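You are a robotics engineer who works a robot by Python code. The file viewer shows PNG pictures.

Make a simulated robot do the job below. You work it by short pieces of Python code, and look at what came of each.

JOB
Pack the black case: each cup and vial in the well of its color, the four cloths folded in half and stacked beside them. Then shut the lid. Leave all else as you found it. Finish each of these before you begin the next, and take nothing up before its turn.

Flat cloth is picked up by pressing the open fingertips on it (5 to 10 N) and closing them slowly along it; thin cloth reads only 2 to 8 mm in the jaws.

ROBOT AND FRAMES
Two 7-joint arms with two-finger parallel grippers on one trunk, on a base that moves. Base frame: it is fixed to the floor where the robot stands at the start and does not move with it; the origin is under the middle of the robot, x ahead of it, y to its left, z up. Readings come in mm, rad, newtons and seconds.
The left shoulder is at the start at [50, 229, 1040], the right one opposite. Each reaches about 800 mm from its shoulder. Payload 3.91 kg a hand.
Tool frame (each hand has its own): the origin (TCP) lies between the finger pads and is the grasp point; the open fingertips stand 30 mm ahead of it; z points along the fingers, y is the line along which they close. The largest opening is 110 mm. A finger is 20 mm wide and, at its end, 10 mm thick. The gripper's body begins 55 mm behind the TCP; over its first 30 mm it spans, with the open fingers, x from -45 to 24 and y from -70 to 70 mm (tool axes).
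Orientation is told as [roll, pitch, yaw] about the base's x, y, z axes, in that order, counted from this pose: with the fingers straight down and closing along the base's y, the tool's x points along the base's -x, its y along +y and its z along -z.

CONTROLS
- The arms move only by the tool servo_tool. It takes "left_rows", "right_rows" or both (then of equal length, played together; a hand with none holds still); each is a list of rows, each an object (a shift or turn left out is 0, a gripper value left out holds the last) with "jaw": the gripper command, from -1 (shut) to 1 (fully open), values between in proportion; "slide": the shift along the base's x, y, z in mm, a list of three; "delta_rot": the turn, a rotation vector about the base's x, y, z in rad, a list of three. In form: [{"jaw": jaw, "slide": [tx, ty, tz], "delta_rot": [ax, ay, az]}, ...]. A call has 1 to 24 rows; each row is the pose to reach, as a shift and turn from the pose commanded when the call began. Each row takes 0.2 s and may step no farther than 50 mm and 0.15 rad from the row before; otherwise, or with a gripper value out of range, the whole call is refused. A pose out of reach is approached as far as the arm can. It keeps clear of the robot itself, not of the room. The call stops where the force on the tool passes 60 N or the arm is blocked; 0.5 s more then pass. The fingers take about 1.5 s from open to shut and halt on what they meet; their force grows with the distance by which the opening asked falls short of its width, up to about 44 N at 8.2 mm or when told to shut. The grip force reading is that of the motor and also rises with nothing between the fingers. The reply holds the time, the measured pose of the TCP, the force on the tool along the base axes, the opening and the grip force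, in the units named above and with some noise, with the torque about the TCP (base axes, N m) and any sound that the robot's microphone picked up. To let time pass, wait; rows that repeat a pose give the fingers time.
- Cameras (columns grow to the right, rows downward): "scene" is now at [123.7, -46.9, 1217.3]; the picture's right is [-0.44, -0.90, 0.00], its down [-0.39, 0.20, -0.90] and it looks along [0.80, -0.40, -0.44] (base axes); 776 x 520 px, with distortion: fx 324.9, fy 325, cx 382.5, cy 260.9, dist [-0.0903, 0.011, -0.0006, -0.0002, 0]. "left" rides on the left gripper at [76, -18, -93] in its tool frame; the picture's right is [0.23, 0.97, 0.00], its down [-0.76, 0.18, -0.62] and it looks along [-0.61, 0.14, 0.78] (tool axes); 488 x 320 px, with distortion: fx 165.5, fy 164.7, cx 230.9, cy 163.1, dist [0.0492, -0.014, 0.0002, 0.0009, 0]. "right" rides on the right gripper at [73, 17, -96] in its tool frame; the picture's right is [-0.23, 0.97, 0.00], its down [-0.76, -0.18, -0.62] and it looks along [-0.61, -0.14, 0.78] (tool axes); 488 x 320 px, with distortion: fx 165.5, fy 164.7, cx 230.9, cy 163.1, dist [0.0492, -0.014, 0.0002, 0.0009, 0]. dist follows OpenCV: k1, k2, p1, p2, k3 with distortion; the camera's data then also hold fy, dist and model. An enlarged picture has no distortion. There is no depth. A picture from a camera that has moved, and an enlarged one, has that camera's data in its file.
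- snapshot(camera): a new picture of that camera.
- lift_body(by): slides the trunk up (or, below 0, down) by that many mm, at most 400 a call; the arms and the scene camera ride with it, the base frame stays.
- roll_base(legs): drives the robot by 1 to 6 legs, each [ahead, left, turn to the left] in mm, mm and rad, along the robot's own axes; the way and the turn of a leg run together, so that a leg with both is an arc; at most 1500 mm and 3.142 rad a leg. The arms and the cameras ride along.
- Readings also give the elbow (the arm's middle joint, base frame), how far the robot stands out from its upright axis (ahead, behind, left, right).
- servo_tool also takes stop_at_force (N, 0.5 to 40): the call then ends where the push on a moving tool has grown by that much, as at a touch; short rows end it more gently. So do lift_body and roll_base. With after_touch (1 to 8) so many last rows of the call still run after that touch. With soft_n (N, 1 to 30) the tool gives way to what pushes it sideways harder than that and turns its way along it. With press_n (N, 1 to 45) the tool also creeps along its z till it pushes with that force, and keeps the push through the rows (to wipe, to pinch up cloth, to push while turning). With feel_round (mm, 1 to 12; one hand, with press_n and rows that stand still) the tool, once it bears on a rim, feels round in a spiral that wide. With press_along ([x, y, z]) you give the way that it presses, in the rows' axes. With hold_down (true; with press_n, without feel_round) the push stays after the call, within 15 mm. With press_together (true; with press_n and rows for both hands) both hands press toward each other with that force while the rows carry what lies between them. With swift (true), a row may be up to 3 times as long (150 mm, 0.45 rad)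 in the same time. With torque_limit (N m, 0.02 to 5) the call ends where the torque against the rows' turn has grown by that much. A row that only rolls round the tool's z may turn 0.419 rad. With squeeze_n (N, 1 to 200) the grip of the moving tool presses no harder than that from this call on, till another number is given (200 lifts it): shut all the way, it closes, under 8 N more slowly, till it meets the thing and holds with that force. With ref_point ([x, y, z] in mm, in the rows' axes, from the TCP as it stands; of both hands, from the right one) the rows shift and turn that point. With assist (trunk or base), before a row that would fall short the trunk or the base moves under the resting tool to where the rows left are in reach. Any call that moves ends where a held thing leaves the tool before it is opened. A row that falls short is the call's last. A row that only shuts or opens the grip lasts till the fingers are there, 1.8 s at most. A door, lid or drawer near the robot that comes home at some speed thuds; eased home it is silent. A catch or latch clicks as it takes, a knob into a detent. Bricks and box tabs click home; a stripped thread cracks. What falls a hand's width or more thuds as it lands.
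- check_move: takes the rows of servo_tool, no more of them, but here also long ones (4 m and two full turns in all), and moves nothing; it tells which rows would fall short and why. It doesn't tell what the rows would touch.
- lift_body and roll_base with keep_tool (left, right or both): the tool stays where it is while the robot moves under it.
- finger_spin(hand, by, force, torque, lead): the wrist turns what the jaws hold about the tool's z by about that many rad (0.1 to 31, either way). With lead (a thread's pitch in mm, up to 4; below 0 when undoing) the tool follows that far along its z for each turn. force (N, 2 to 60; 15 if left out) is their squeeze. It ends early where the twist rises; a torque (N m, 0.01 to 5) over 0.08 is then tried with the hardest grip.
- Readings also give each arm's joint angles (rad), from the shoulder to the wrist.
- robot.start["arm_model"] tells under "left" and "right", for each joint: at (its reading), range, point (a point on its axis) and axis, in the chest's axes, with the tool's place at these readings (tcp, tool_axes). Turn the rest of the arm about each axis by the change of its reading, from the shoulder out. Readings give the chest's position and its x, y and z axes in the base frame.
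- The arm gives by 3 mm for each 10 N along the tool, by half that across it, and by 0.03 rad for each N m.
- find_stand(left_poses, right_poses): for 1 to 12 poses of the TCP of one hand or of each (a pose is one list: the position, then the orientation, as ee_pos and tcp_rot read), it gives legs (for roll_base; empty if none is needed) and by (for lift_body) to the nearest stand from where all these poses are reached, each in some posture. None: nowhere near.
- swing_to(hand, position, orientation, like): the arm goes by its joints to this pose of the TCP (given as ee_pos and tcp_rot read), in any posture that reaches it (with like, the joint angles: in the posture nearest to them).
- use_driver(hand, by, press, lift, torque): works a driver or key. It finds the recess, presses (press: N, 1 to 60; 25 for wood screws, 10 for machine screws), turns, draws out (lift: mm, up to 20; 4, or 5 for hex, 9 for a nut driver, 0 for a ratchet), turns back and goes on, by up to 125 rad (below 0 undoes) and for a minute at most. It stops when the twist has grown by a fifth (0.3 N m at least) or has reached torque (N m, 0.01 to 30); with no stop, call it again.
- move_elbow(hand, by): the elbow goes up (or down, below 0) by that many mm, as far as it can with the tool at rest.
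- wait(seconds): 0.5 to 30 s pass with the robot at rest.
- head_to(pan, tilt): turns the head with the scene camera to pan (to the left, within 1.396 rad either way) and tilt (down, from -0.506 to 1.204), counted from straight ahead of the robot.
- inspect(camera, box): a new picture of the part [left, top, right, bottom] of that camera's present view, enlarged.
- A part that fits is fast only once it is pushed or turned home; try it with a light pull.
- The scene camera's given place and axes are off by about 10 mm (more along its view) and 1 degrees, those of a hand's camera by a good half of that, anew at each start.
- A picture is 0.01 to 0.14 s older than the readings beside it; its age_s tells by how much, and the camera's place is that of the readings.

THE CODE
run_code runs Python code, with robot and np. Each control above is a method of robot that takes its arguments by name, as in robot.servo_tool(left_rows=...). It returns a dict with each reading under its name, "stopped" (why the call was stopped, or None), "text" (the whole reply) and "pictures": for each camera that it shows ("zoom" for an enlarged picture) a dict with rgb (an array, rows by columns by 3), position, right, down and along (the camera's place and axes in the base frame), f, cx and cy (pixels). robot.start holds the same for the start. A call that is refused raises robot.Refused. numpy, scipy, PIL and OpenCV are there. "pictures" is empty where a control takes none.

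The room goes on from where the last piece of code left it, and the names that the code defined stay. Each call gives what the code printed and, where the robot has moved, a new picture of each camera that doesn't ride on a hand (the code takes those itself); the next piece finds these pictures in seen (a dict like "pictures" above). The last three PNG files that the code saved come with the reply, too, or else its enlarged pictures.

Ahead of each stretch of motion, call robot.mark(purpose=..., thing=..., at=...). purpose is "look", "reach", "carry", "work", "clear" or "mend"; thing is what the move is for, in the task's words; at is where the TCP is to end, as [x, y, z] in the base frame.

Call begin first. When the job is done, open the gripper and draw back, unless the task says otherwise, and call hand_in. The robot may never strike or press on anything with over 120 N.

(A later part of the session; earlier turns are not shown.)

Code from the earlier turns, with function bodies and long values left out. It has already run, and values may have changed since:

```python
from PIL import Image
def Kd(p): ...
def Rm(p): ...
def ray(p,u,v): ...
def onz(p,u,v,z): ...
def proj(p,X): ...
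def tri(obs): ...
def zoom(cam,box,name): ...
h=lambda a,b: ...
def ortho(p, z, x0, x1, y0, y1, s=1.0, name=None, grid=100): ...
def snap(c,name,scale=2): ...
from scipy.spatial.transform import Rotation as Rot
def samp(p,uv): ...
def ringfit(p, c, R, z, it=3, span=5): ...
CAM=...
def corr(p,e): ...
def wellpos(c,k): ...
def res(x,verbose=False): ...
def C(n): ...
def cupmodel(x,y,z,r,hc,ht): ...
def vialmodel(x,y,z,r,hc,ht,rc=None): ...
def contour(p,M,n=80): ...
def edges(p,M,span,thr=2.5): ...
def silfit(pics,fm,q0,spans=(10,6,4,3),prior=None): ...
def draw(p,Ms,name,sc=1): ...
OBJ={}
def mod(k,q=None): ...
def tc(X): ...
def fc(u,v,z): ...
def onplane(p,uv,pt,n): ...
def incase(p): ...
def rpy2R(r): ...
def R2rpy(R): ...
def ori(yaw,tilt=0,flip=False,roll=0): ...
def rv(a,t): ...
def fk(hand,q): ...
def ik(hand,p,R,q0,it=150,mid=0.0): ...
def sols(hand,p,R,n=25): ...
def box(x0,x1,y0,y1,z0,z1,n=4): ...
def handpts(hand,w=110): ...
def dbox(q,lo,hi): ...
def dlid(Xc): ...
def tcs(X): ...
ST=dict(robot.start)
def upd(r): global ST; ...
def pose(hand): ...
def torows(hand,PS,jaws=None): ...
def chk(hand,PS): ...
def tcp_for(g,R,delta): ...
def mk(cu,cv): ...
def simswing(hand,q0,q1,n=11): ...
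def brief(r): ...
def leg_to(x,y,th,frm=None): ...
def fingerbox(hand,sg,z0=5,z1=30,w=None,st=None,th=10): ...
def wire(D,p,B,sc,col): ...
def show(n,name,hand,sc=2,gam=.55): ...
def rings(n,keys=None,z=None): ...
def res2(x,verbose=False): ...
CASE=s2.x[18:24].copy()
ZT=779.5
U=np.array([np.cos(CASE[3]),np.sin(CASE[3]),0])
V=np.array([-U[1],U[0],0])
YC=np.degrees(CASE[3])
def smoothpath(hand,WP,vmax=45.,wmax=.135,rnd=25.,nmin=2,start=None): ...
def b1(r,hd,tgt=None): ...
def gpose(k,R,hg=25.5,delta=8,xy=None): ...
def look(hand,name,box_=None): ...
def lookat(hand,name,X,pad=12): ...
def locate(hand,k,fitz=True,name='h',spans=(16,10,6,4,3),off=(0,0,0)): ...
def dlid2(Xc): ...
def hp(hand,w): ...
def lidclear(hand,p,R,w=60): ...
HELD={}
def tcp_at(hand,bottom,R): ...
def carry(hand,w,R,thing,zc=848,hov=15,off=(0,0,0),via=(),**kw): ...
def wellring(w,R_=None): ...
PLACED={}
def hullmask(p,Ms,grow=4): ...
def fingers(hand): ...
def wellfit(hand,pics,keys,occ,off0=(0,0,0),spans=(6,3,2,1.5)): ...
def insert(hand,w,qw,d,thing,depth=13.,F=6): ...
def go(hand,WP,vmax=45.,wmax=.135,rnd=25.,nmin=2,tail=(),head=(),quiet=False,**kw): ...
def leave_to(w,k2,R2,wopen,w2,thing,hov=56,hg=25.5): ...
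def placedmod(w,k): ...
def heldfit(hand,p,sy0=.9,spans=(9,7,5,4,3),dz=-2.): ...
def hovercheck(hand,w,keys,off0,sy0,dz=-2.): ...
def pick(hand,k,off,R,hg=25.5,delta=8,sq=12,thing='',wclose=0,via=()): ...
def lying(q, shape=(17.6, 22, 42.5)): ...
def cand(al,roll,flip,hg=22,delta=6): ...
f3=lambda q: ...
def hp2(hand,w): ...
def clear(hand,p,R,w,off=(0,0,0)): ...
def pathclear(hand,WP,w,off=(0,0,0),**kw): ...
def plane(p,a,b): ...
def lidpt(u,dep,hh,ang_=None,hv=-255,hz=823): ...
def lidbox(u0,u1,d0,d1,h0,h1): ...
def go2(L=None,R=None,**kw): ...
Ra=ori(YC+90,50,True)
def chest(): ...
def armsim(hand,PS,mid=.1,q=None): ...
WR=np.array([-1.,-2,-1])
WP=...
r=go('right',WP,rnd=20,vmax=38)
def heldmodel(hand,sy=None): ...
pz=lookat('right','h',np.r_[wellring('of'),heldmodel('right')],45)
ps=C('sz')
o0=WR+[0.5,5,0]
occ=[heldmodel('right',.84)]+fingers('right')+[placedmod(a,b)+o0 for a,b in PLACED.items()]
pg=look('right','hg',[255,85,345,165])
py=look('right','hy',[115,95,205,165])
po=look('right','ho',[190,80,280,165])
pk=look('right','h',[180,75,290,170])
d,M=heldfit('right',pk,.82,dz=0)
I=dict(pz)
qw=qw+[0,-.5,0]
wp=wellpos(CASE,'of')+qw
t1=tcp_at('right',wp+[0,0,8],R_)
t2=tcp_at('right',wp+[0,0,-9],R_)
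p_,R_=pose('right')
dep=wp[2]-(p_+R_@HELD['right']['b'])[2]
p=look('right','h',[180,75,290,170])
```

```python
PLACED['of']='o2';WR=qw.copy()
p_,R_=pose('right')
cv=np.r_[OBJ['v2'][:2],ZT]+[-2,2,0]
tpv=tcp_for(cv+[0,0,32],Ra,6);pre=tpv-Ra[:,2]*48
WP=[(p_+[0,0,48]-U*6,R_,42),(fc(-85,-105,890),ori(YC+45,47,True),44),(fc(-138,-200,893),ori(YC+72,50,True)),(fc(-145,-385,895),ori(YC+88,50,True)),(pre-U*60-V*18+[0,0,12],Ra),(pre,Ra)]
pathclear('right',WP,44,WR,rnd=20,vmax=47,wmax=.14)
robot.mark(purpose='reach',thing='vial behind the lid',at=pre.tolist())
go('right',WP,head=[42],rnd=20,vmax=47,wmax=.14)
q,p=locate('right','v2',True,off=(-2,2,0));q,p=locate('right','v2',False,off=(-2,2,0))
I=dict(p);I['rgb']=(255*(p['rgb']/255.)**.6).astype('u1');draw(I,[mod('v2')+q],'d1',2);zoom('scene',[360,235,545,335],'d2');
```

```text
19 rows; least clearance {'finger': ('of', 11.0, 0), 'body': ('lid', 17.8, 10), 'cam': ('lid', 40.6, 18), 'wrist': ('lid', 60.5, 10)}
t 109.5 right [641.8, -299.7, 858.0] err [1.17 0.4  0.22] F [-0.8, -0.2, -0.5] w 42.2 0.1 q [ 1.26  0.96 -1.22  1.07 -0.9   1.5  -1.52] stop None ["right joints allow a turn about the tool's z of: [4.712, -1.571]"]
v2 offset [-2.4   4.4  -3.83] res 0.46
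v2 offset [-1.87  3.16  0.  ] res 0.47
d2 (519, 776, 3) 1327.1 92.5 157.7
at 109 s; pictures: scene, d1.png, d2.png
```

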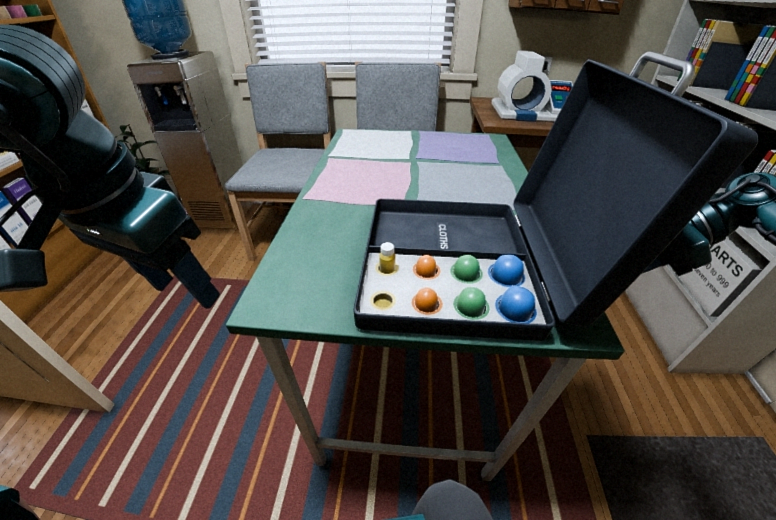

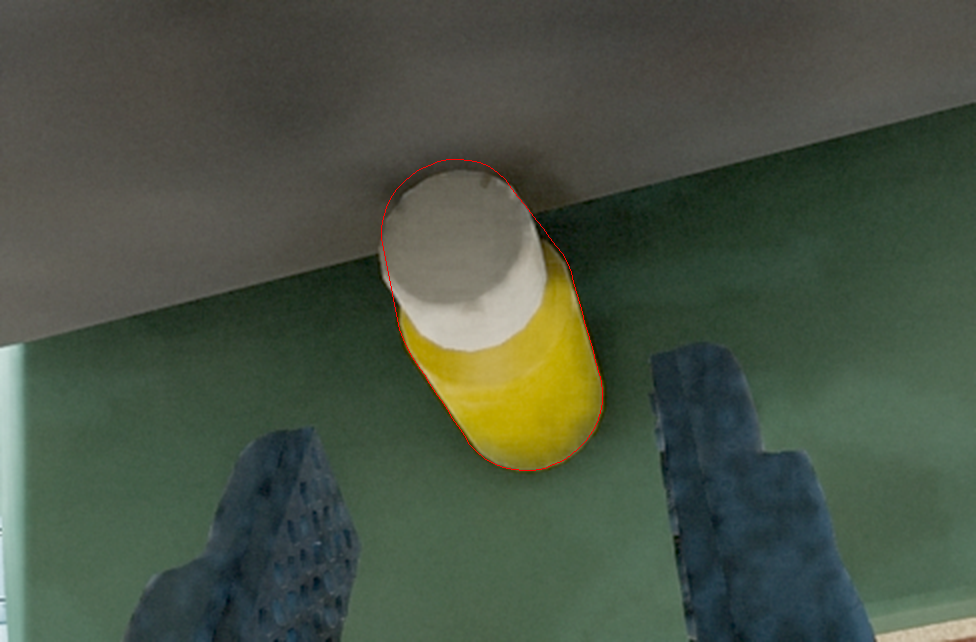

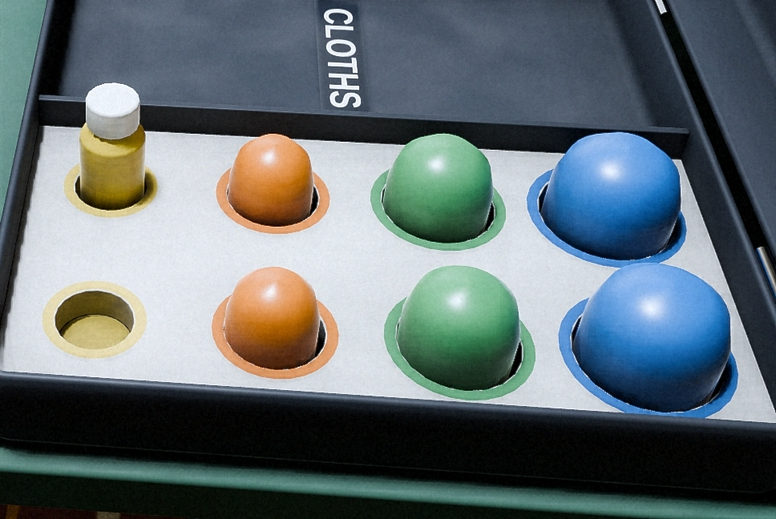

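```python
c=np.r_[OBJ['v2'][:2],ZT]+np.array([-2,3.4,-1])
tpv=tcp_for(c+[0,0,33.5],Ra,5.5)
robot.mark(purpose='reach',thing='vial behind the lid',at=tpv.tolist())
r=go('right',[(tpv,Ra)],vmax=10,stop_at_force=5)
assert r['stopped'] is None
r=upd(robot.servo_tool(right_rows=[{'jaw':-1}],squeeze_n=14));b1(r,'right')
p_,R_=pose('right');b=R_.T@(c-p_);b[1]=0;HELD['right']=dict(k='v2',b=b,up=R_.T@np.array([0,0,1.]))
p=lookat('right','h',heldmodel('right'),25);d,M=heldfit('right',p,1.,dz=0);I=dict(p);I['rgb']=(255*(p['rgb']/255.)**.6).astype('u1');draw(I,[M],'d1',2)
HELD['right']['b']=HELD['right']['b']+R_.T@d
Rp=ori(YC+22,50,True);wp=wellpos(CASE,'yn')+WR
WP=[(p_-V*22+[0,0,4],R_),(p_-V*62-U*20+[0,0,40],R_),(fc(-145,-392,895),ori(YC+88,50,True)),(fc(-140,-200,893),ori(YC+72,50,True)),(fc(-95,-85,893),ori(YC+48,50,True)),(tcp_at('right',wp+[0,0,45]-U*5,Rp),Rp),(tcp_at('right',wp+[0,0,14],Rp),Rp)]
pathclear('right',WP,28,WR,rnd=15,vmax=42);print(clear('right',tcp_at('right',wp-[0,0,12],Rp),Rp,36,WR))
PS,_=smoothpath('right',WP,rnd=15,vmax=42);chk('right',PS+[(tcp_at('right',wp-[0,0,12],Rp),Rp)]);print([np.round(tc(p+R@HELD['right']['b'])) for p,R in PS])
```

```text
t 111.9 right [635.9, -263.2, 827.6] err [ 0.58 -0.5  -0.15] F [-1.0, -0.3, -0.1] w 42.2 0.0 q [ 1.19  0.93 -1.22  1.14 -0.92  1.4  -1.5 ] stop None ["right joints allow a turn about the tool's z of: [4.712, -1.571]"]
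t 113.4 right [635.8, -263.0, 827.6]  F [-0.6, -0.5, -0.3] w 26.8 11.4 q [ 1.19  0.93 -1.22  1.14 -0.92  1.4  -1.5 ] stop None ["right joints allow a turn about the tool's z of: [4.712, -1.571]"]
held shift [ 0.12 -0.16  0.  ] (x,y) [0.18 0.1 ] sy 0.994 res 0.81
20 rows; least clearance {'finger': ('wall', 20.1, 19), 'body': ('lid', 19.0, 9), 'cam': ('lid', 29.5, 0), 'wrist': ('lid', 62.1, 9)}
{'finger': ('wall', 6.5), 'body': ('wall', 16.8), 'cam': ('on', 112.2), 'wrist': ('wall', 80.0)}
every row is in reach
[array([  56., -338.,  784.]), array([  43., -368.,  808.]), array([  14., -379.,  822.]), array([ -26., -377.,  828.]), array([ -66., -376.,  834.]), array([-106., -374.,  840.]), array([-141., -368.,  845.]), array([-142., -331.,  845.]), array([-140., -290.,  845.]), array([-138., -250.,  845.]), array([-136., -210.,  844.]), array([-129., -171.,  844.]), array([-113., -136.,  844.]), array([ -97., -102.,  844.]), array([-80., -70., 844.]), array([-58., -47., 844.]), array([-35., -25., 844.]), array([-13.,  -4., 844.]), array([ -3.,   4., 829.]), array([ -0.,   4., 813.])]
at 113 s; pictures: scene, d1.png
```

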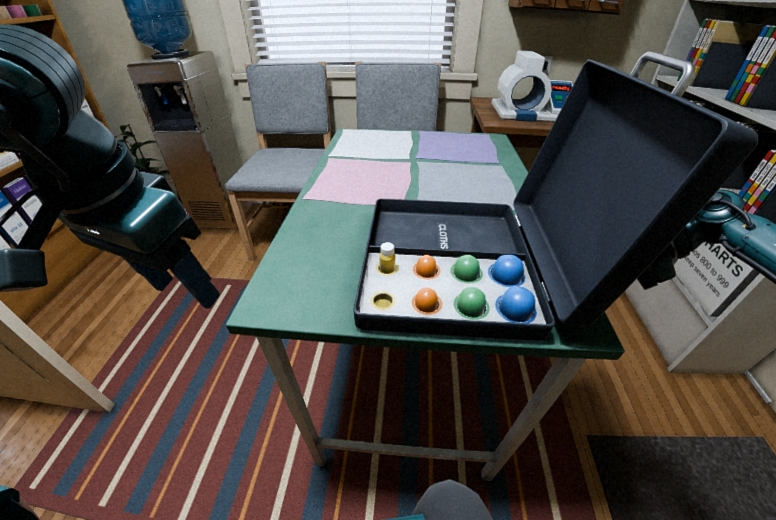

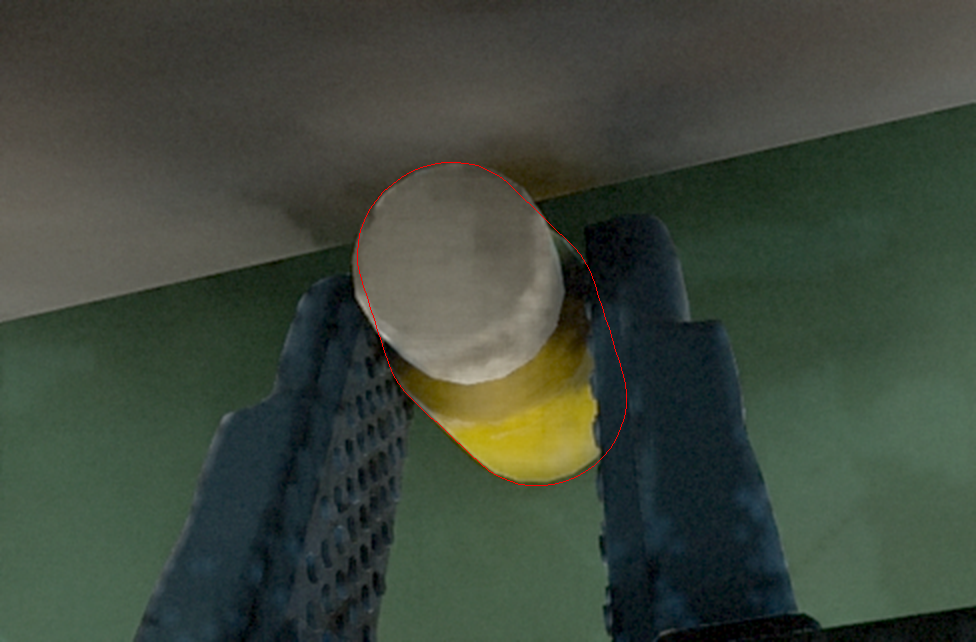

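```python
robot.mark(purpose='carry',thing='vial',at=WP[-1][0].tolist())
r=go('right',WP,rnd=15,vmax=42)
pz=lookat('right','h',np.r_[wellring('yn'),heldmodel('right')],48)
occ=[heldmodel('right')]+fingers('right')+[placedmod(a,b)+WR for a,b in PLACED.items()]
def ringzoom(hand,w,off): return lookat(hand,'h'+w,wellring(w)+off,14)
qw=wellfit('right',[pz]+[ringzoom('right',w,WR) for w in('yn','on','yf','of')],['yn','on','yf','of'],occ,WR,spans=(3,2,1.5))
d,M=heldfit('right',lookat('right','hk',heldmodel('right'),20),1.,dz=0)
I=dict(pz);I['rgb']=(255*(pz['rgb']/255.)**1.1).astype('u1');draw(I,[M,wellring('yn')+qw,wellring('yn',15.4)+qw,wellring('on')+qw,wellring('of')+qw,wellring('yf')+qw],'d1',2)
zoom('scene',[345,260,435,340],'sz');ps=C('sz');draw(ps,[M-qw,wellring('yn'),wellring('yn',15.4)],'d2',1)
```

```text
t 117.9 right [513.5, 56.0, 862.3] err [ 0.18 -0.04 -0.24] F [-0.7, -0.3, -0.2] w 26.8 11.6 q [ 1.18  0.3  -1.38  2.02 -2.7   1.48  1.21] stop None ["right joints allow a turn about the tool's z of: [2.094, -5.76]"]
well offset [-1.21  4.88  0.83] n 252 med 0.27 {'yn': 38, 'on': 55, 'yf': 78, 'of': 81}
held shift [-0.4   0.99  0.  ] (x,y) [-0.15 -1.05] sy 0.966 res 0.98
sz (519, 776, 3) 2093.0 339.2 5.7
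at 118 s; pictures: scene, d1.png, sz.png, d2.png
```

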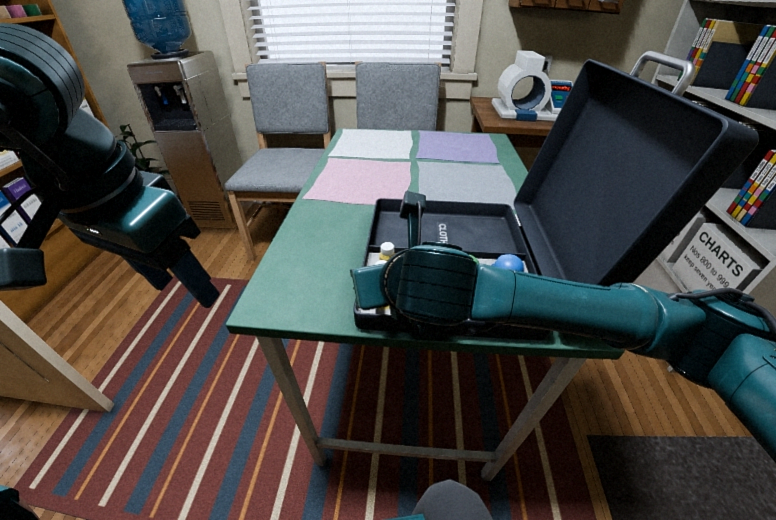

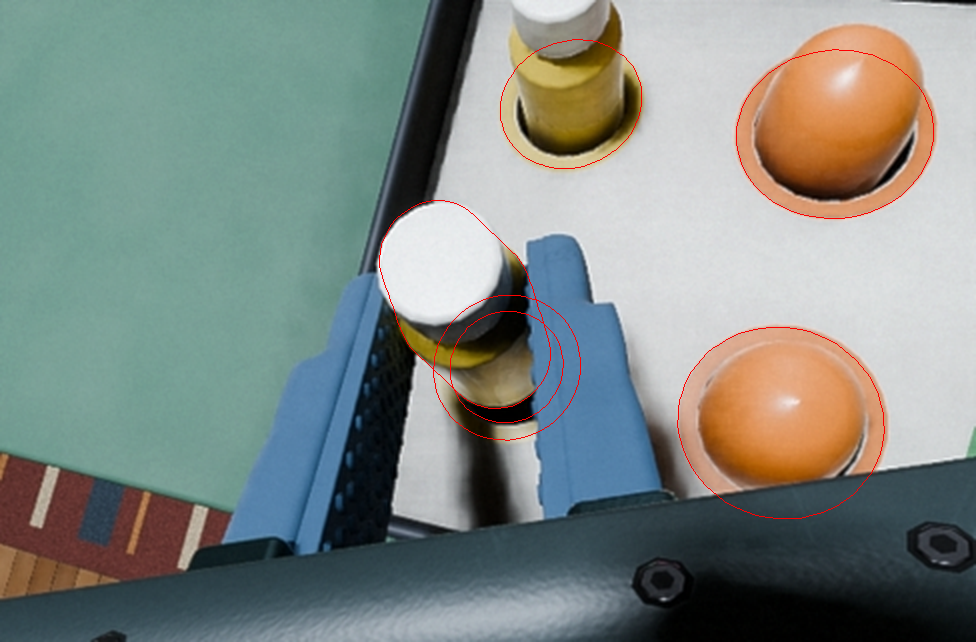

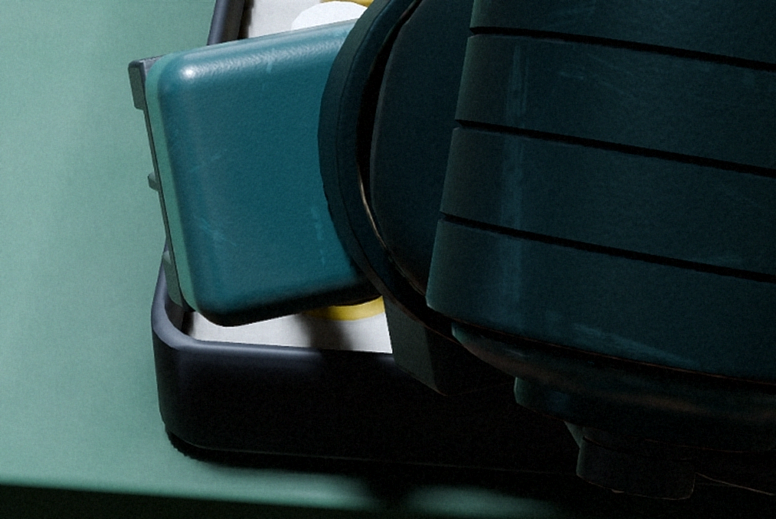

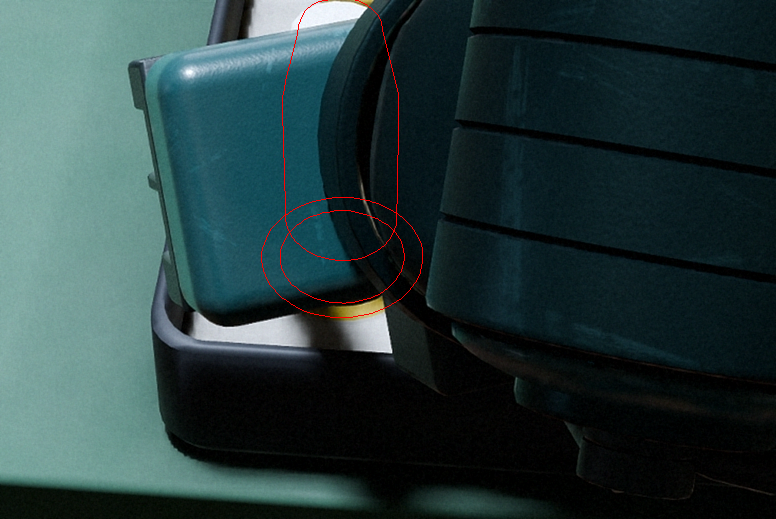

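```python
p_,R_=pose('right');HELD['right']['b']=HELD['right']['b']+R_.T@(d*.4)
wp=wellpos(CASE,'yn')+qw;t1=tcp_at('right',wp+[0,0,7],R_);t2=tcp_at('right',wp+[0,0,-12],R_)
robot.mark(purpose='carry',thing='vial',at=t2.tolist())
go('right',[(t1,R_),(t2,R_)],vmax=5,rnd=2,stop_at_force=5)
p_,R_=pose('right');dep=wp[2]-(p_+R_@HELD['right']['b'])[2];print(dep)
p=look('right','h',[180,75,290,170]);Image.fromarray(p['rgb']).resize((976,642),Image.LANCZOS).save('d1.png')
# the robot's own body, seen from the side earlier (for how near it may stand)
pb=C('r5');cp=np.array([65,-58,0.]);Rc=Rot.from_euler('z',.152).as_matrix()
for nm,q,y in[('pelvis front',(104,110),0),('waist front',(45,110),0),('belly',(170,190),0),('R thigh top front',(200,243),-90),('R knee front',(392,275),-110),('L knee front',(388,175),110),('R hip back',(15,285),-150),('L thigh',(200,95),130)]:
    print(nm,Rc.T@(onplane(pb,h(*q),cp+Rc@[0,y,0],Rc[:,1])-cp))
```

```text
t 119.6 right [513.3, 56.1, 837.7] err [-0.05 -0.32  0.94] F [-0.5, -2.8, 0.4] w 26.8 12.0 q [ 1.14  0.31 -1.42  2.   -2.76  1.44  1.22] stop None ["right joints allow a turn about the tool's z of: [1.92, -5.585]"]
11.065635775433861
pelvis front [  8.32   0.   750.66]
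waist front [-46.32   0.   769.35]
belly [-64.16  -0.   616.61]
R thigh top front [-31.3  -90.   597.49]
R knee front [ 192.39 -110.    365.23]
L knee front [219.41 110.   392.6 ]
R hip back [-221.13 -150.    686.52]
L thigh [ 16.73 130.   639.89]
at 120 s; pictures: scene, d1.png
```

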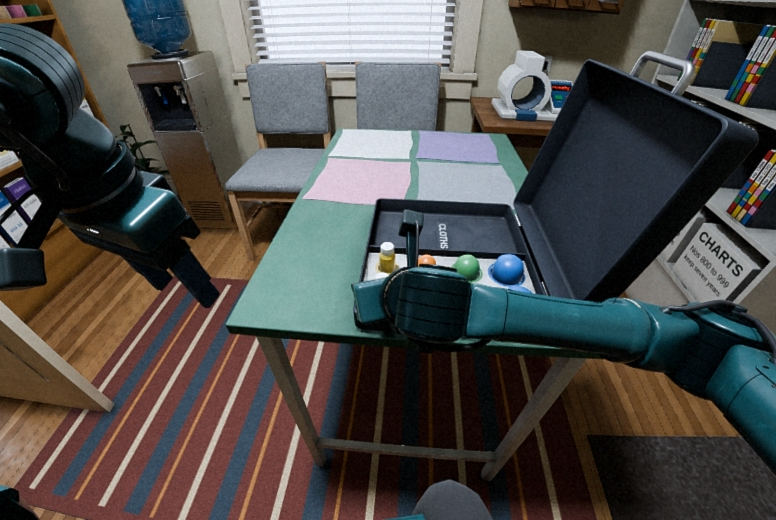

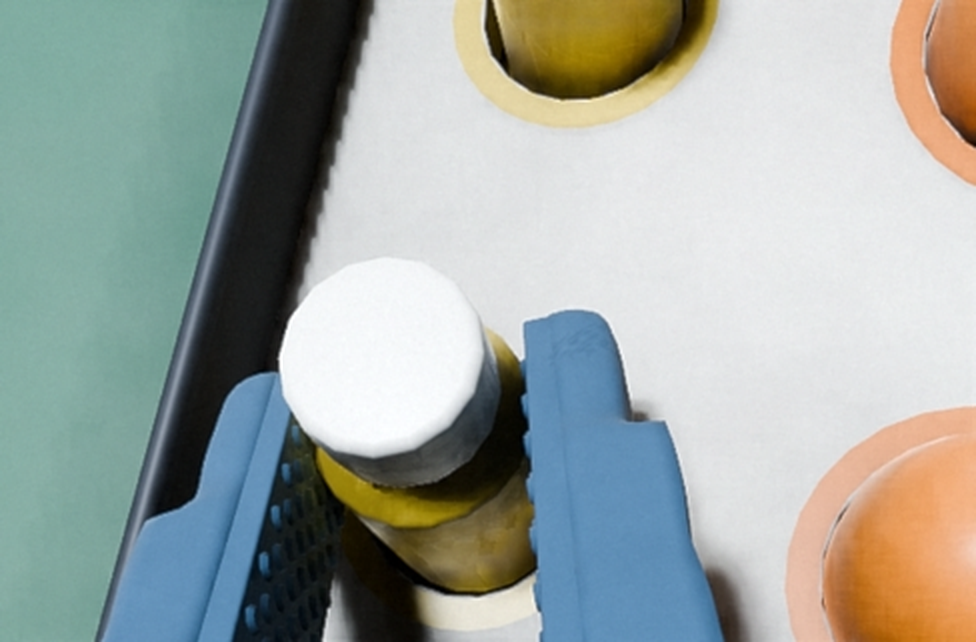

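```python
zoom('scene',[290,115,540,215],'cl');CAM['cl']='s'
ortho(incase(C('cl')),ZT+1,300,880,-390,270,1.5,'o1',grid=50)
ps=C('sf')
for nm,q,z in[('door edge',(178,874),8),('chair leg',(484,545),0),('table leg NL',(620,1000),5),('seat front left',(424,392),455),('seat front',(570,398),455)]:
    print(nm,tc(onz(ps,*h(*q),z)))
ps=look('scene','s5')
for nm,q,z in[('door edge',(108,411),8),('chair leg',(250,260),0),('table leg NL',(322,465),5),('seat front left',(227,185),455)]:
    print(nm,tc(onz(ps,*q,z)))
pr=C('r5');print('far right leg foot',tc(onz(pr,*h(862,300),5)))
```

```text
cl (519, 776, 3) 973.7 284.2 556.2
door edge [  37.16 1060.09    8.  ]
chair leg [960.68 838.19   0.  ]
table leg NL [-36.24 200.16   5.  ]
seat front left [993.88 868.33 455.  ]
seat front [984.65 505.11 455.  ]
door edge [  38.19 1069.15    8.  ]
chair leg [962.95 853.83   0.  ]
table leg NL [-30.93 202.81   5.  ]
seat front left [998.18 862.85 455.  ]
far right leg foot [ 818.51 -335.87    5.  ]
at 120 s; pictures: cl.png, o1.png
```

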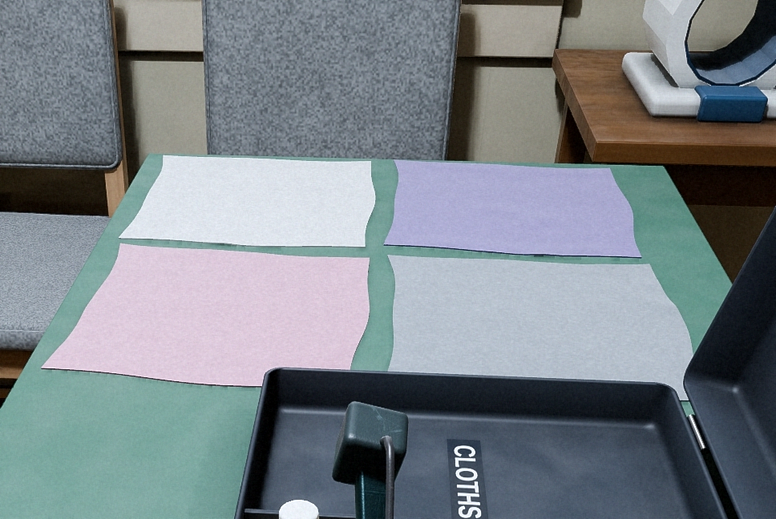

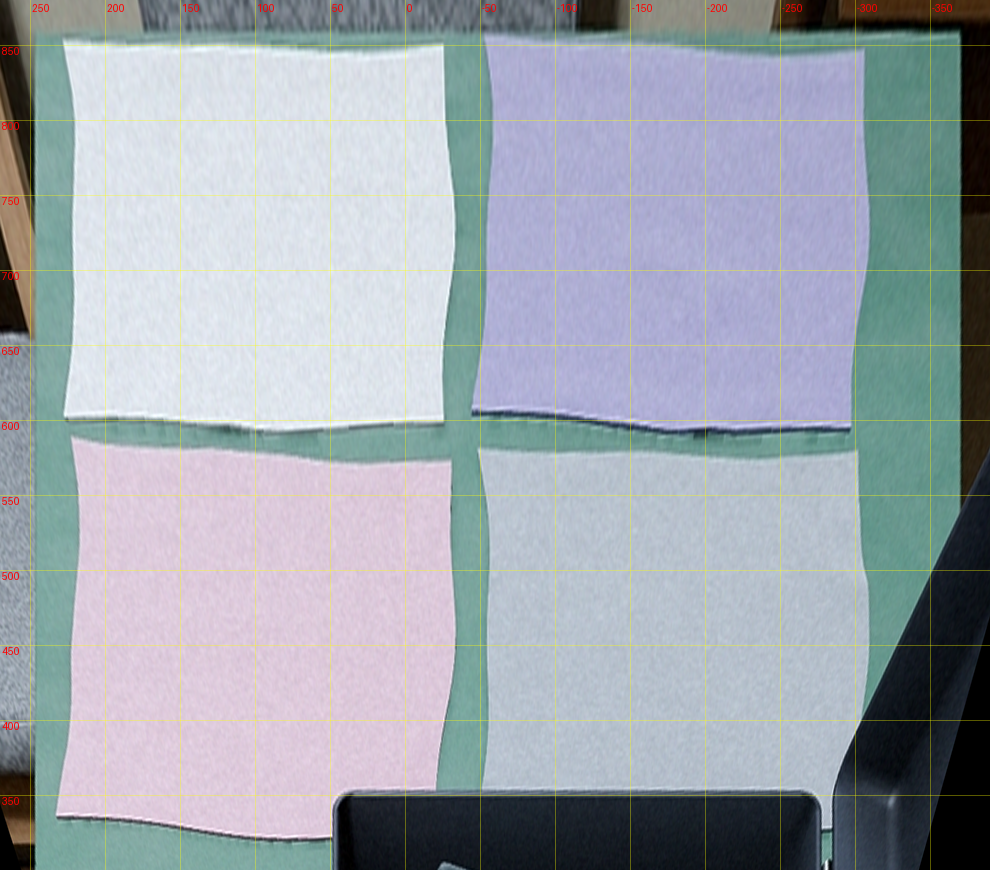

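```python
def hp3(hand,w=40):
    cy=-18 if hand=='left' else 17
    return np.r_[box(-10,10,-w/2-16,w/2+16,-55,30,4),box(-24,24,-73,73,-115,-55,6),box(-46,-24,-30,10,-110,-55,3),box(66,98,cy-15,cy+15,-125,-84,3),box(30,85,cy-8,cy+8,-150,-115,3)]
def armspheres(hand,q,cp,Rc):
    x,R,pts,_=fk(hand,q);pts=pts@Rc.T+cp;x=Rc@x+cp;R=Rc@R
    a=np.linspace(pts[1],pts[3],7);b=np.linspace(pts[3],pts[5],10);c=np.linspace(pts[5],x-R[:,2]*125,3);H_=hp3(hand)@R.T+x
    return np.r_[a,b,c,H_],np.r_[[52]*7,[55,45]+[32]*7+[42],[42]*3,[0]*len(H_)]
def armgap(qa,qb,cp,Rc):
    A,ra=armspheres('left',qa,cp,Rc);B,rb_=armspheres('right',qb,cp,Rc)
    return (np.linalg.norm(A[:,None]-B[None],axis=2)-ra[:,None]-rb_[None]).min()
def oc(tilt,roll=0): return ori(YC-90,tilt,False,roll)
def evalstand(uc,vc,phi,uk,vk,tl,tr,s_=95,z=ZT,cz=1040,roll=0):
    cp=fc(uc,vc,cz);Rc=Rot.from_euler('z',np.radians(YC-90+phi)).as_matrix();o=[];Q=[]
    for hd,v,t,q0 in(('left',vk-s_,tl,[1.8,.3,-1.9,1.3,-1.4,1.2,-2.4]),('right',vk+s_,tr,[1.8,.3,-1.9,1.5,-1.4,1.2,-2.4])):
        R_=oc(t,roll);p=fc(uk,v,z)-R_[:,2]*30
        q,ep,er,el=ik(hd,Rc.T@(p-cp),Rc.T@R_,q0,mid=.05);Q.append(q);o.append((round(ep+er*100),q))
    print((uc,vc,phi,uk,vk,tl,tr),'gap',round(armgap(*Q,cp,Rc)),'L',*o[0],'R',*o[1]);return Q
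for phi,vc in((-20,390),(-10,370)):
    evalstand(610,vc,phi,722,-179,8,15)
    evalstand(430,vc,phi,453,-179,8,15)
    evalstand(620,vc+190,phi,722,96,8,15)
    evalstand(430,vc+190,phi,453,96,8,15)
    evalstand(240,vc+50,phi,150,-107,8,15)
    evalstand(240,vc+50,phi,330,-107,8,15,z=900)
```

```text
(610, 390, -20, 722, -179, 8, 15) gap 28 L 0 [ 1.65  0.78 -1.86  1.26 -1.55  1.28 -2.31] R 113 [ 1.48 -0.37 -1.65  0.96 -1.85  1.39 -1.96]
(430, 390, -20, 453, -179, 8, 15) gap 55 L 0 [ 1.64  0.55 -1.85  1.11 -1.52  1.29 -2.22] R 0 [ 1.64 -0.27 -1.81  1.25 -1.67  1.25 -1.92]
(620, 580, -20, 722, 96, 8, 15) gap 42 L 0 [ 1.72  0.93 -1.9   1.69 -1.64  1.28 -2.02] R 28 [ 1.53 -0.37 -1.7   1.38 -1.85  1.43 -1.66]
(430, 580, -20, 453, 96, 8, 15) gap 55 L 0 [ 1.71  0.7  -1.91  1.57 -1.6   1.28 -1.91] R 0 [ 1.75 -0.21 -1.87  1.63 -1.68  1.21 -1.61]
(240, 440, -20, 150, -107, 8, 15) gap 55 L 0 [ 1.61  0.24 -1.84  0.9  -1.5   1.32 -2.13] R 0 [ 1.72  0.08 -1.89  1.61 -1.68  1.16 -1.91]
(240, 440, -20, 330, -107, 8, 15) gap 37 L 0 [ 1.88  0.77 -1.82  1.33 -1.46  1.5  -2.25] R 40 [ 1.86 -0.37 -1.62  1.12 -1.51  1.44 -1.93]
(610, 370, -10, 722, -179, 8, 15) gap 55 L 0 [ 1.63  0.52 -1.84  1.13 -1.52  1.28 -2.35] R 0 [ 1.63 -0.32 -1.8   1.23 -1.7   1.31 -1.73]
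(430, 370, -10, 453, -179, 8, 15) gap 55 L 0 [ 1.61  0.27 -1.83  0.95 -1.5   1.3  -2.29] R 0 [ 1.73 -0.05 -1.89  1.53 -1.67  1.21 -1.69]
(620, 560, -10, 722, 96, 8, 15) gap 55 L 0 [ 1.7   0.67 -1.9   1.59 -1.6   1.26 -2.04] R 0 [ 1.72 -0.27 -1.83  1.59 -1.7   1.3  -1.42]
(430, 560, -10, 453, 96, 8, 15) gap 55 L 0 [ 1.69  0.44 -1.89  1.46 -1.56  1.27 -1.95] R 0 [ 1.79 -0.04 -1.9   1.85 -1.72  1.22 -1.4 ]
(240, 420, -10, 150, -107, 8, 15) gap 55 L 0 [ 1.57 -0.06 -1.81  0.66 -1.49  1.34 -2.24] R 0 [ 1.76  0.31 -1.94  1.86 -1.75  1.18 -1.71]
(240, 420, -10, 330, -107, 8, 15) gap 55 L 0 [ 1.85  0.51 -1.8   1.21 -1.42  1.48 -2.29] R 0 [ 1.96 -0.22 -1.72  1.39 -1.41  1.37 -1.73]
at 120 s; pictures: none, as the robot has not moved
```

```python
PLACED['yn']='v2'
def rows2(L,R):
    out={}
    for hd,a in(('left',L),('right',R)):
        PS,jaws=smoothpath(hd,a['WP'],a.get('vmax',45.),a.get('wmax',.135),a.get('rnd',25.),a.get('nmin',2))
        out[hd]=[pose(hd)]*len(a.get('head',()))+PS
    n=max(map(len,out.values()));return [v+[v[-1]]*(n-len(v)) for v in out.values()]
def sim2(L,R):
    PL,PR=rows2(L,R);cp,Rc=chest();A=armsim('left',PL,mid=.03);B=armsim('right',PR,mid=.03)
    print(len(PL),'rows; gap',[round(armgap(a[:7],b[:7],cp,Rc)) for a,b in zip(A,B)],'ik',A[:,7].max().round(),B[:,7].max().round(),'forearm-lid',A[:,8].min().round(),B[:,8].min().round());return A,B
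cp,Rc=chest();c0=np.r_[cp[:2],0];hd0=np.degrees(np.arctan2(Rc[1,0],Rc[0,0]))
TL=c0+Rc@[546,120,960];TR=c0+Rc@[359,87,960]
p_,R_=pose('right')
Rw=dict(WP=[(p_+[0,0,40]-U*8,R_,36),(fc(-75,0,935),ori(YC+22+55,25,True),44),(fc(-110,20,960),ori(YC+22+115,0,True)),(TR,ori(hd0+10,6))],head=[36],wmax=.17,rnd=15)
Lw=dict(WP=[(TL,ori(hd0+10,6),44)],head=[None]*6,vmax=20,wmax=.05)
A_,B_=sim2(Lw,Rw);print(B_[::3,:7]);pathclear('right',Rw['WP'],40,qw,wmax=.17,rnd=15)
```

```text
22 rows; gap [128, 118, 109, 111, 113, 113, 108, 93, 59, 27, 6, 3, 9, 3, 6, 3, 3, 20, 31, 40, 44, 45] ik 0.0 0.0 forearm-lid 379.0 75.0
[[ 1.39  0.32 -1.66  2.   -2.65  1.34  1.45]
 [ 1.61  0.38 -1.63  2.06 -2.28  1.2   1.2 ]
 [ 1.7   0.41 -1.56  1.96 -1.73  1.11  0.52]
 [ 1.76  0.33 -1.52  1.8  -1.38  1.28 -0.06]
 [ 1.86  0.19 -1.56  1.68 -1.25  1.43 -0.51]
 [ 1.96  0.06 -1.62  1.61 -1.2   1.54 -0.93]
 [ 1.98  0.03 -1.62  1.64 -1.23  1.51 -1.38]
 [ 1.99  0.03 -1.62  1.66 -1.26  1.49 -1.69]]
21 rows; least clearance {'finger': ('yn', 5.2, 0), 'body': ('wall', 42.1, 0), 'cam': ('yn', 112.0, 0), 'wrist': ('wall', 102.0, 0)}
at 120 s; pictures: none, as the robot has not moved
```

```python
Rw=dict(WP=[(p_+[0,0,40]-U*8,R_,36),(fc(-65,-35,935),ori(YC+22+55,25,True),44),(fc(-105,-40,960),ori(YC+22+115,0,True)),(TR,ori(hd0+10,6))],head=[36],wmax=.17,rnd=15)
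Lw=dict(WP=[(fc(20,185,965),ori(hd0,8),44),(TL,ori(hd0+10,6),44)],head=[None]*3,vmax=17,wmax=.05,rnd=20)
A_,B_=sim2(Lw,Rw);pathclear('right',Rw['WP'],40,qw,wmax=.17,rnd=15)
cp,Rc=chest()
assert min(armgap(a[:7],b[:7],cp,Rc) for a,b in zip(A_,B_))>35
robot.mark(purpose='clear',thing='vial',at=TR.tolist())
r=go2(Lw,Rw,swift=True);print(tc(r['left_elbow']),tc(r['right_elbow']),r['stands out'])
p=look('left','h');Image.fromarray(p['rgb']).resize((976,640),Image.LANCZOS).save('d1.png');zoom('scene',[350,235,545,335],'d2');
```

```text
22 rows; gap [128, 118, 112, 117, 121, 126, 119, 108, 101, 93, 82, 85, 98, 89, 82, 56, 35, 16, 36, 40, 44, 45] ik 0.0 0.0 forearm-lid 379.0 73.0
21 rows; least clearance {'finger': ('yn', 5.2, 0), 'body': ('wall', 42.1, 0), 'cam': ('yn', 112.0, 0), 'wrist': ('wall', 102.0, 0)}
Traceback (most recent call last):
  File "code76", line 5, in <module>
    assert min(armgap(a[:7],b[:7],cp,Rc) for a,b in zip(A_,B_))>35
           ^^^^^^^^^^^^^^^^^^^^^^^^^^^^^^^^^^^^^^^^^^^^^^^^^^^^^^^
AssertionError
at 120 s; pictures: none, as the robot has not moved
```

```python
Rw=dict(WP=[(p_+[0,0,40]-U*8,R_,36),(fc(-65,-35,935),ori(YC+22+55,25,True),44),(fc(-115,-45,960),ori(YC+22+115,0,True)),(fc(-128,-15,960),ori(hd0-5,5)),(TR,ori(hd0+10,6))],head=[36],wmax=.175,rnd=15)
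Lw=dict(WP=[(fc(45,190,965),ori(hd0,8),44),(TL,ori(hd0+10,6),44)],head=[None]*3,vmax=18,wmax=.05,rnd=20)
A_,B_=sim2(Lw,Rw)
assert min(armgap(a[:7],b[:7],cp,Rc) for a,b in zip(A_,B_))>30
robot.mark(purpose='clear',thing='vial',at=TR.tolist())
r=go2(Lw,Rw,swift=True);print(tc(r['left_elbow']),tc(r['right_elbow']),r['stands out'])
p=look('right','h');Image.fromarray(p['rgb']).resize((976,640),Image.LANCZOS).save('d1.png');zoom('scene',[350,235,545,335],'d2');
```

```text
22 rows; gap [128, 118, 113, 119, 123, 129, 120, 110, 103, 95, 89, 101, 118, 118, 113, 91, 71, 55, 62, 47, 45, 45] ik 0.0 0.0 forearm-lid 379.0 73.0
t 125.2 left [585.8, 141.0, 960.0] err [ 0.53  0.37 -0.02] F [-0.1, 0.0, -0.3] w 44.5 0.1 q [ 1.94  0.42 -1.78  1.34 -1.33  1.54 -2.08] stop None ["left joints allow a turn about the tool's z of: [0.873, -5.236]", "right joints allow a turn about the tool's z of: [4.712, -1.222]"]
t 125.2 right [404.7, 80.7, 959.6] err [-0.47  0.26 -0.42] F [-0.5, 0.1, -0.3] w 43.8 0.1 q [ 1.76  0.01 -1.4   1.66 -1.46  1.72 -1.65] stop None ["left joints allow a turn about the tool's z of: [0.873, -5.236]", "right joints allow a turn about the tool's z of: [4.712, -1.222]"]
[-157.06  287.64 1136.  ] [-125.95 -260.77 1098.9 ] [590.0, 300.0, 400.0, 300.0]
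d2 (519, 776, 3) 1260.8 126.6 162.9
at 125 s; pictures: scene, d1.png, d2.png
```

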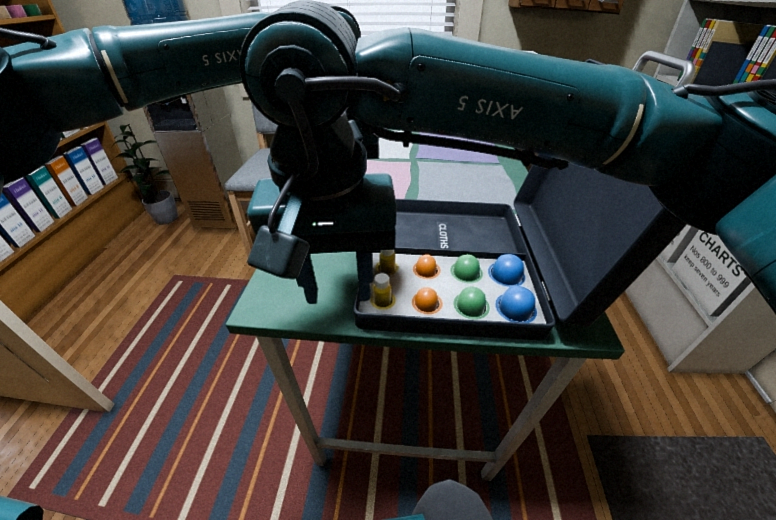

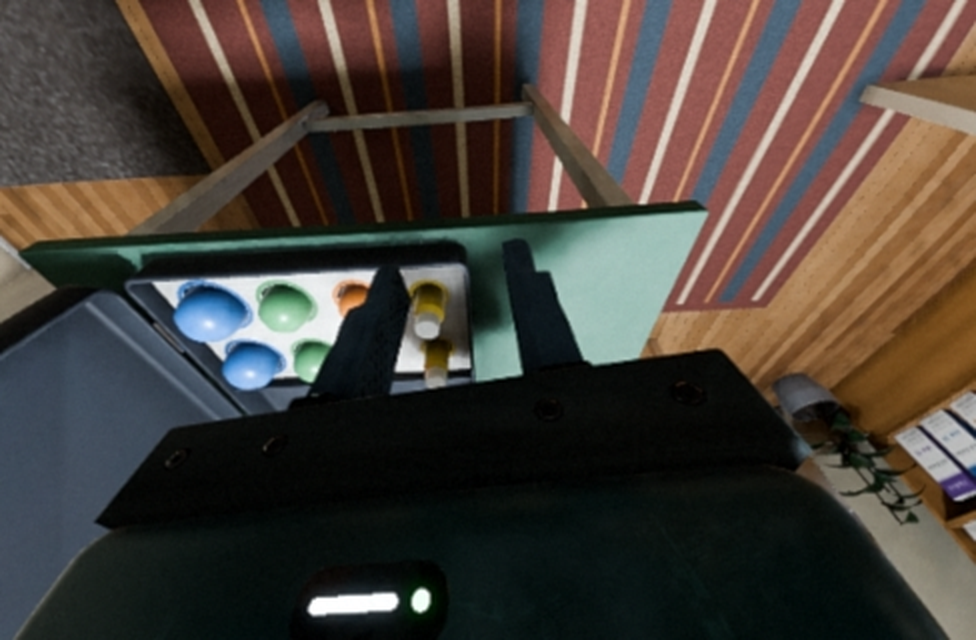

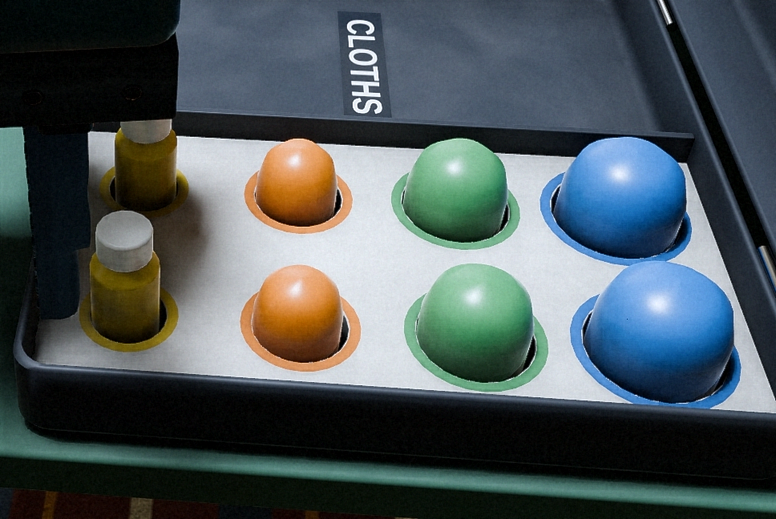

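```python
def legs_through(pts):
    frm=list(ST['robot x, y, heading']);L=[]
    for u,v,ph in pts:
        X=fc(u,v,0);th=CASE[3]+np.radians(ph);L.append(leg_to(X[0],X[1],th,frm));frm=[X[0],X[1],th]
    return L
def where():
    cp,Rc=chest();x,y,t=ST['robot x, y, heading']
    print('base',tc([x,y,0])[:2],round(np.degrees(t-CASE[3]),1),'chest',tc(cp),round(np.degrees(np.arctan2(Rc[1,0],Rc[0,0])-CASE[3]),1),'L',tc(pose('left')[0]),'R',tc(pose('right')[0]))
where()
Lg=legs_through([(-470,250,-12),(-340,530,-48),(-50,650,-88),(430,565,-100)]);print(np.array(Lg))
robot.mark(purpose='reach',thing='pink cloth',at=fc(453,191,960).tolist())
r=upd(robot.roll_base(legs=Lg));brief(r);where()
snap('left','l6');CAM['l6']='l';snap('right','r6');CAM['r6']='r'
```

```text
base [-478.38  -50.09] 0.3 chest [-479.88  -49.97 1036.5 ] 0.1 L [ 66.38  70.71 960.  ] R [-121.58   37.48  959.6 ]
[[-22.24 299.96  -0.21]
 [-27.87 312.6   -0.63]
 [ -2.68 320.3   -0.7 ]
 [ 51.4  485.65  -0.21]]
t 138.5 stopped None
  left [976.6, 129.0, 959.7] [0.002, -0.108, -1.407] F [-0.2, 0.3, 0.0] w 44.5 0.0 q [1.936, 0.419, -1.784, 1.342, -1.33, 1.539, -2.079] el [1195.9, 350.0, 1136.0]
  right [945.8, 317.4, 959.6] [-0.005, -0.101, -1.4] F [-0.1, 0.6, -0.1] w 43.8 0.1 q [1.763, 0.007, -1.4, 1.66, -1.463, 1.721, -1.651] el [647.0, 324.9, 1099.0]
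   ['robot x, y, heading: [863.1, 679.8, -1.576]']
base [419.33 563.27] -98.7 chest [ 417.4   560.43 1036.6 ] -98.9 L [451.24   1.81 959.7 ] R [448.27 192.68 959.6 ]
at 138 s; pictures: scene, l6.png, r6.png
```

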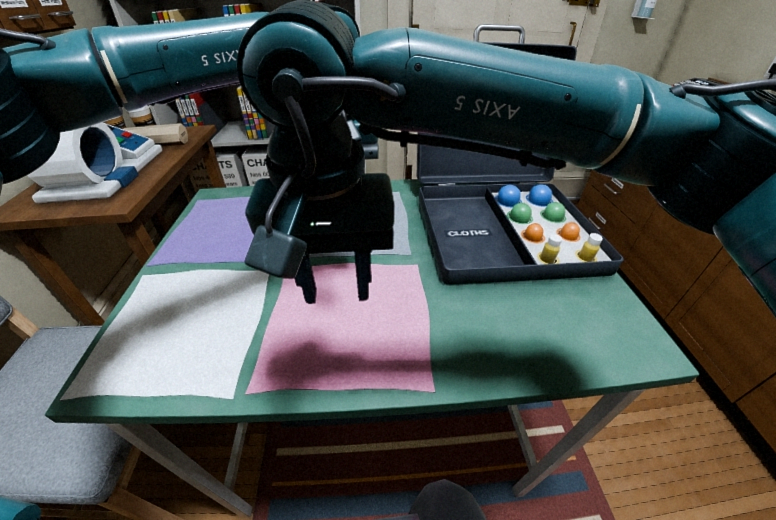

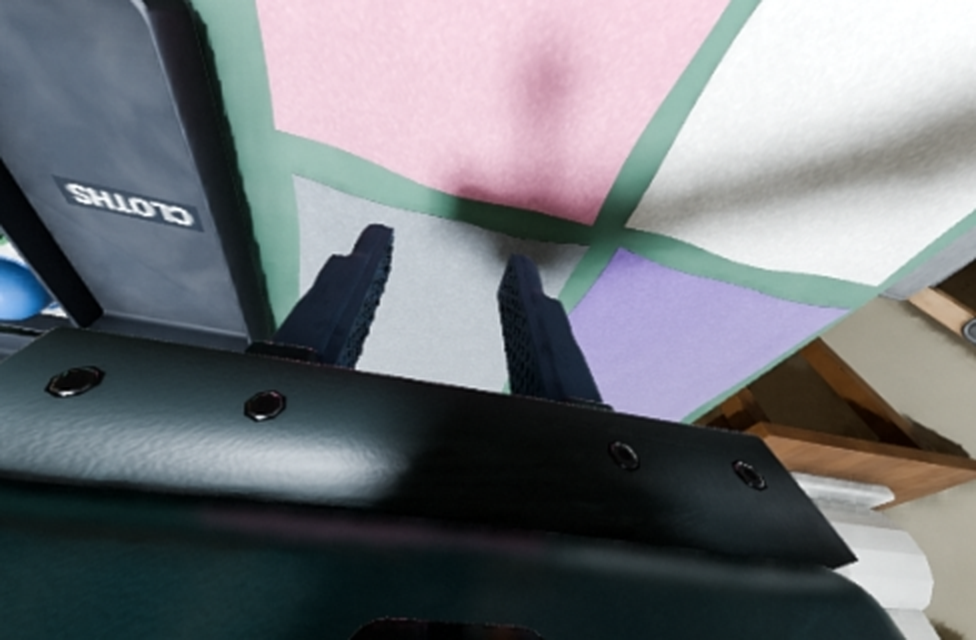

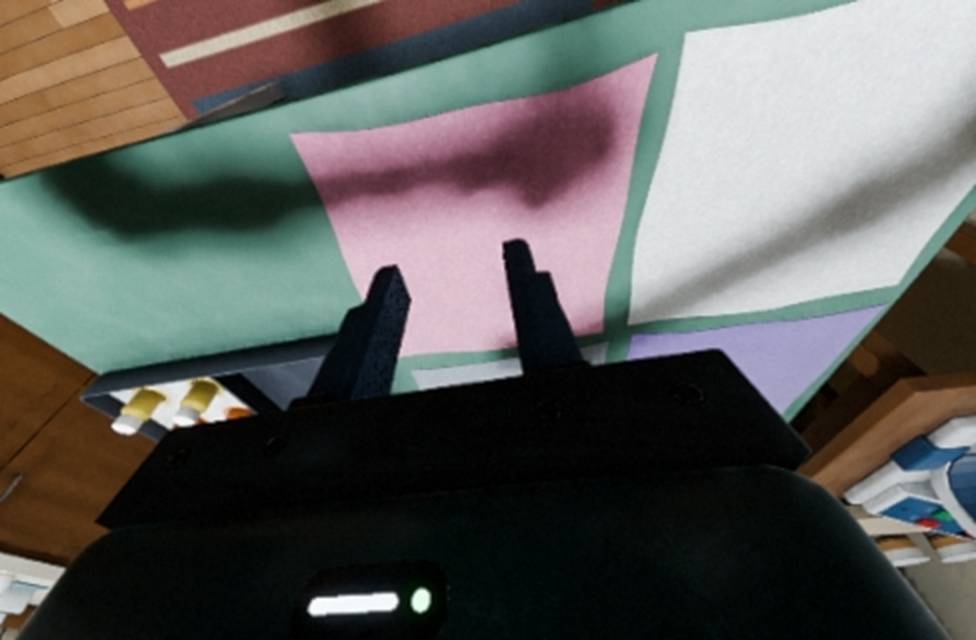

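```python
ps=look('scene','s6')
ims=[]
for n in('l6','r6','s6'):
    ortho(incase(C(n)),ZT+1,290,620,-80,260,1.5,'t',grid=20);ims.append(Image.open('t.png').copy())
I=Image.new('RGB',(sum(i.width for i in ims),ims[0].height));x=0
for i in ims: I.paste(i,(x,0));x+=i.width
I.save('o1.png')
zoom('scene',[405,165,635,295],'s6z');CAM['s6z']='s'
ortho(incase(C('s6z')),820,-70,310,-280,60,2.5,'o2',grid=20)
```

```text
s6z (519, 776, 3) 1019.2 -70.9 363.1
at 138 s; pictures: o1.png, s6z.png, o2.png
```

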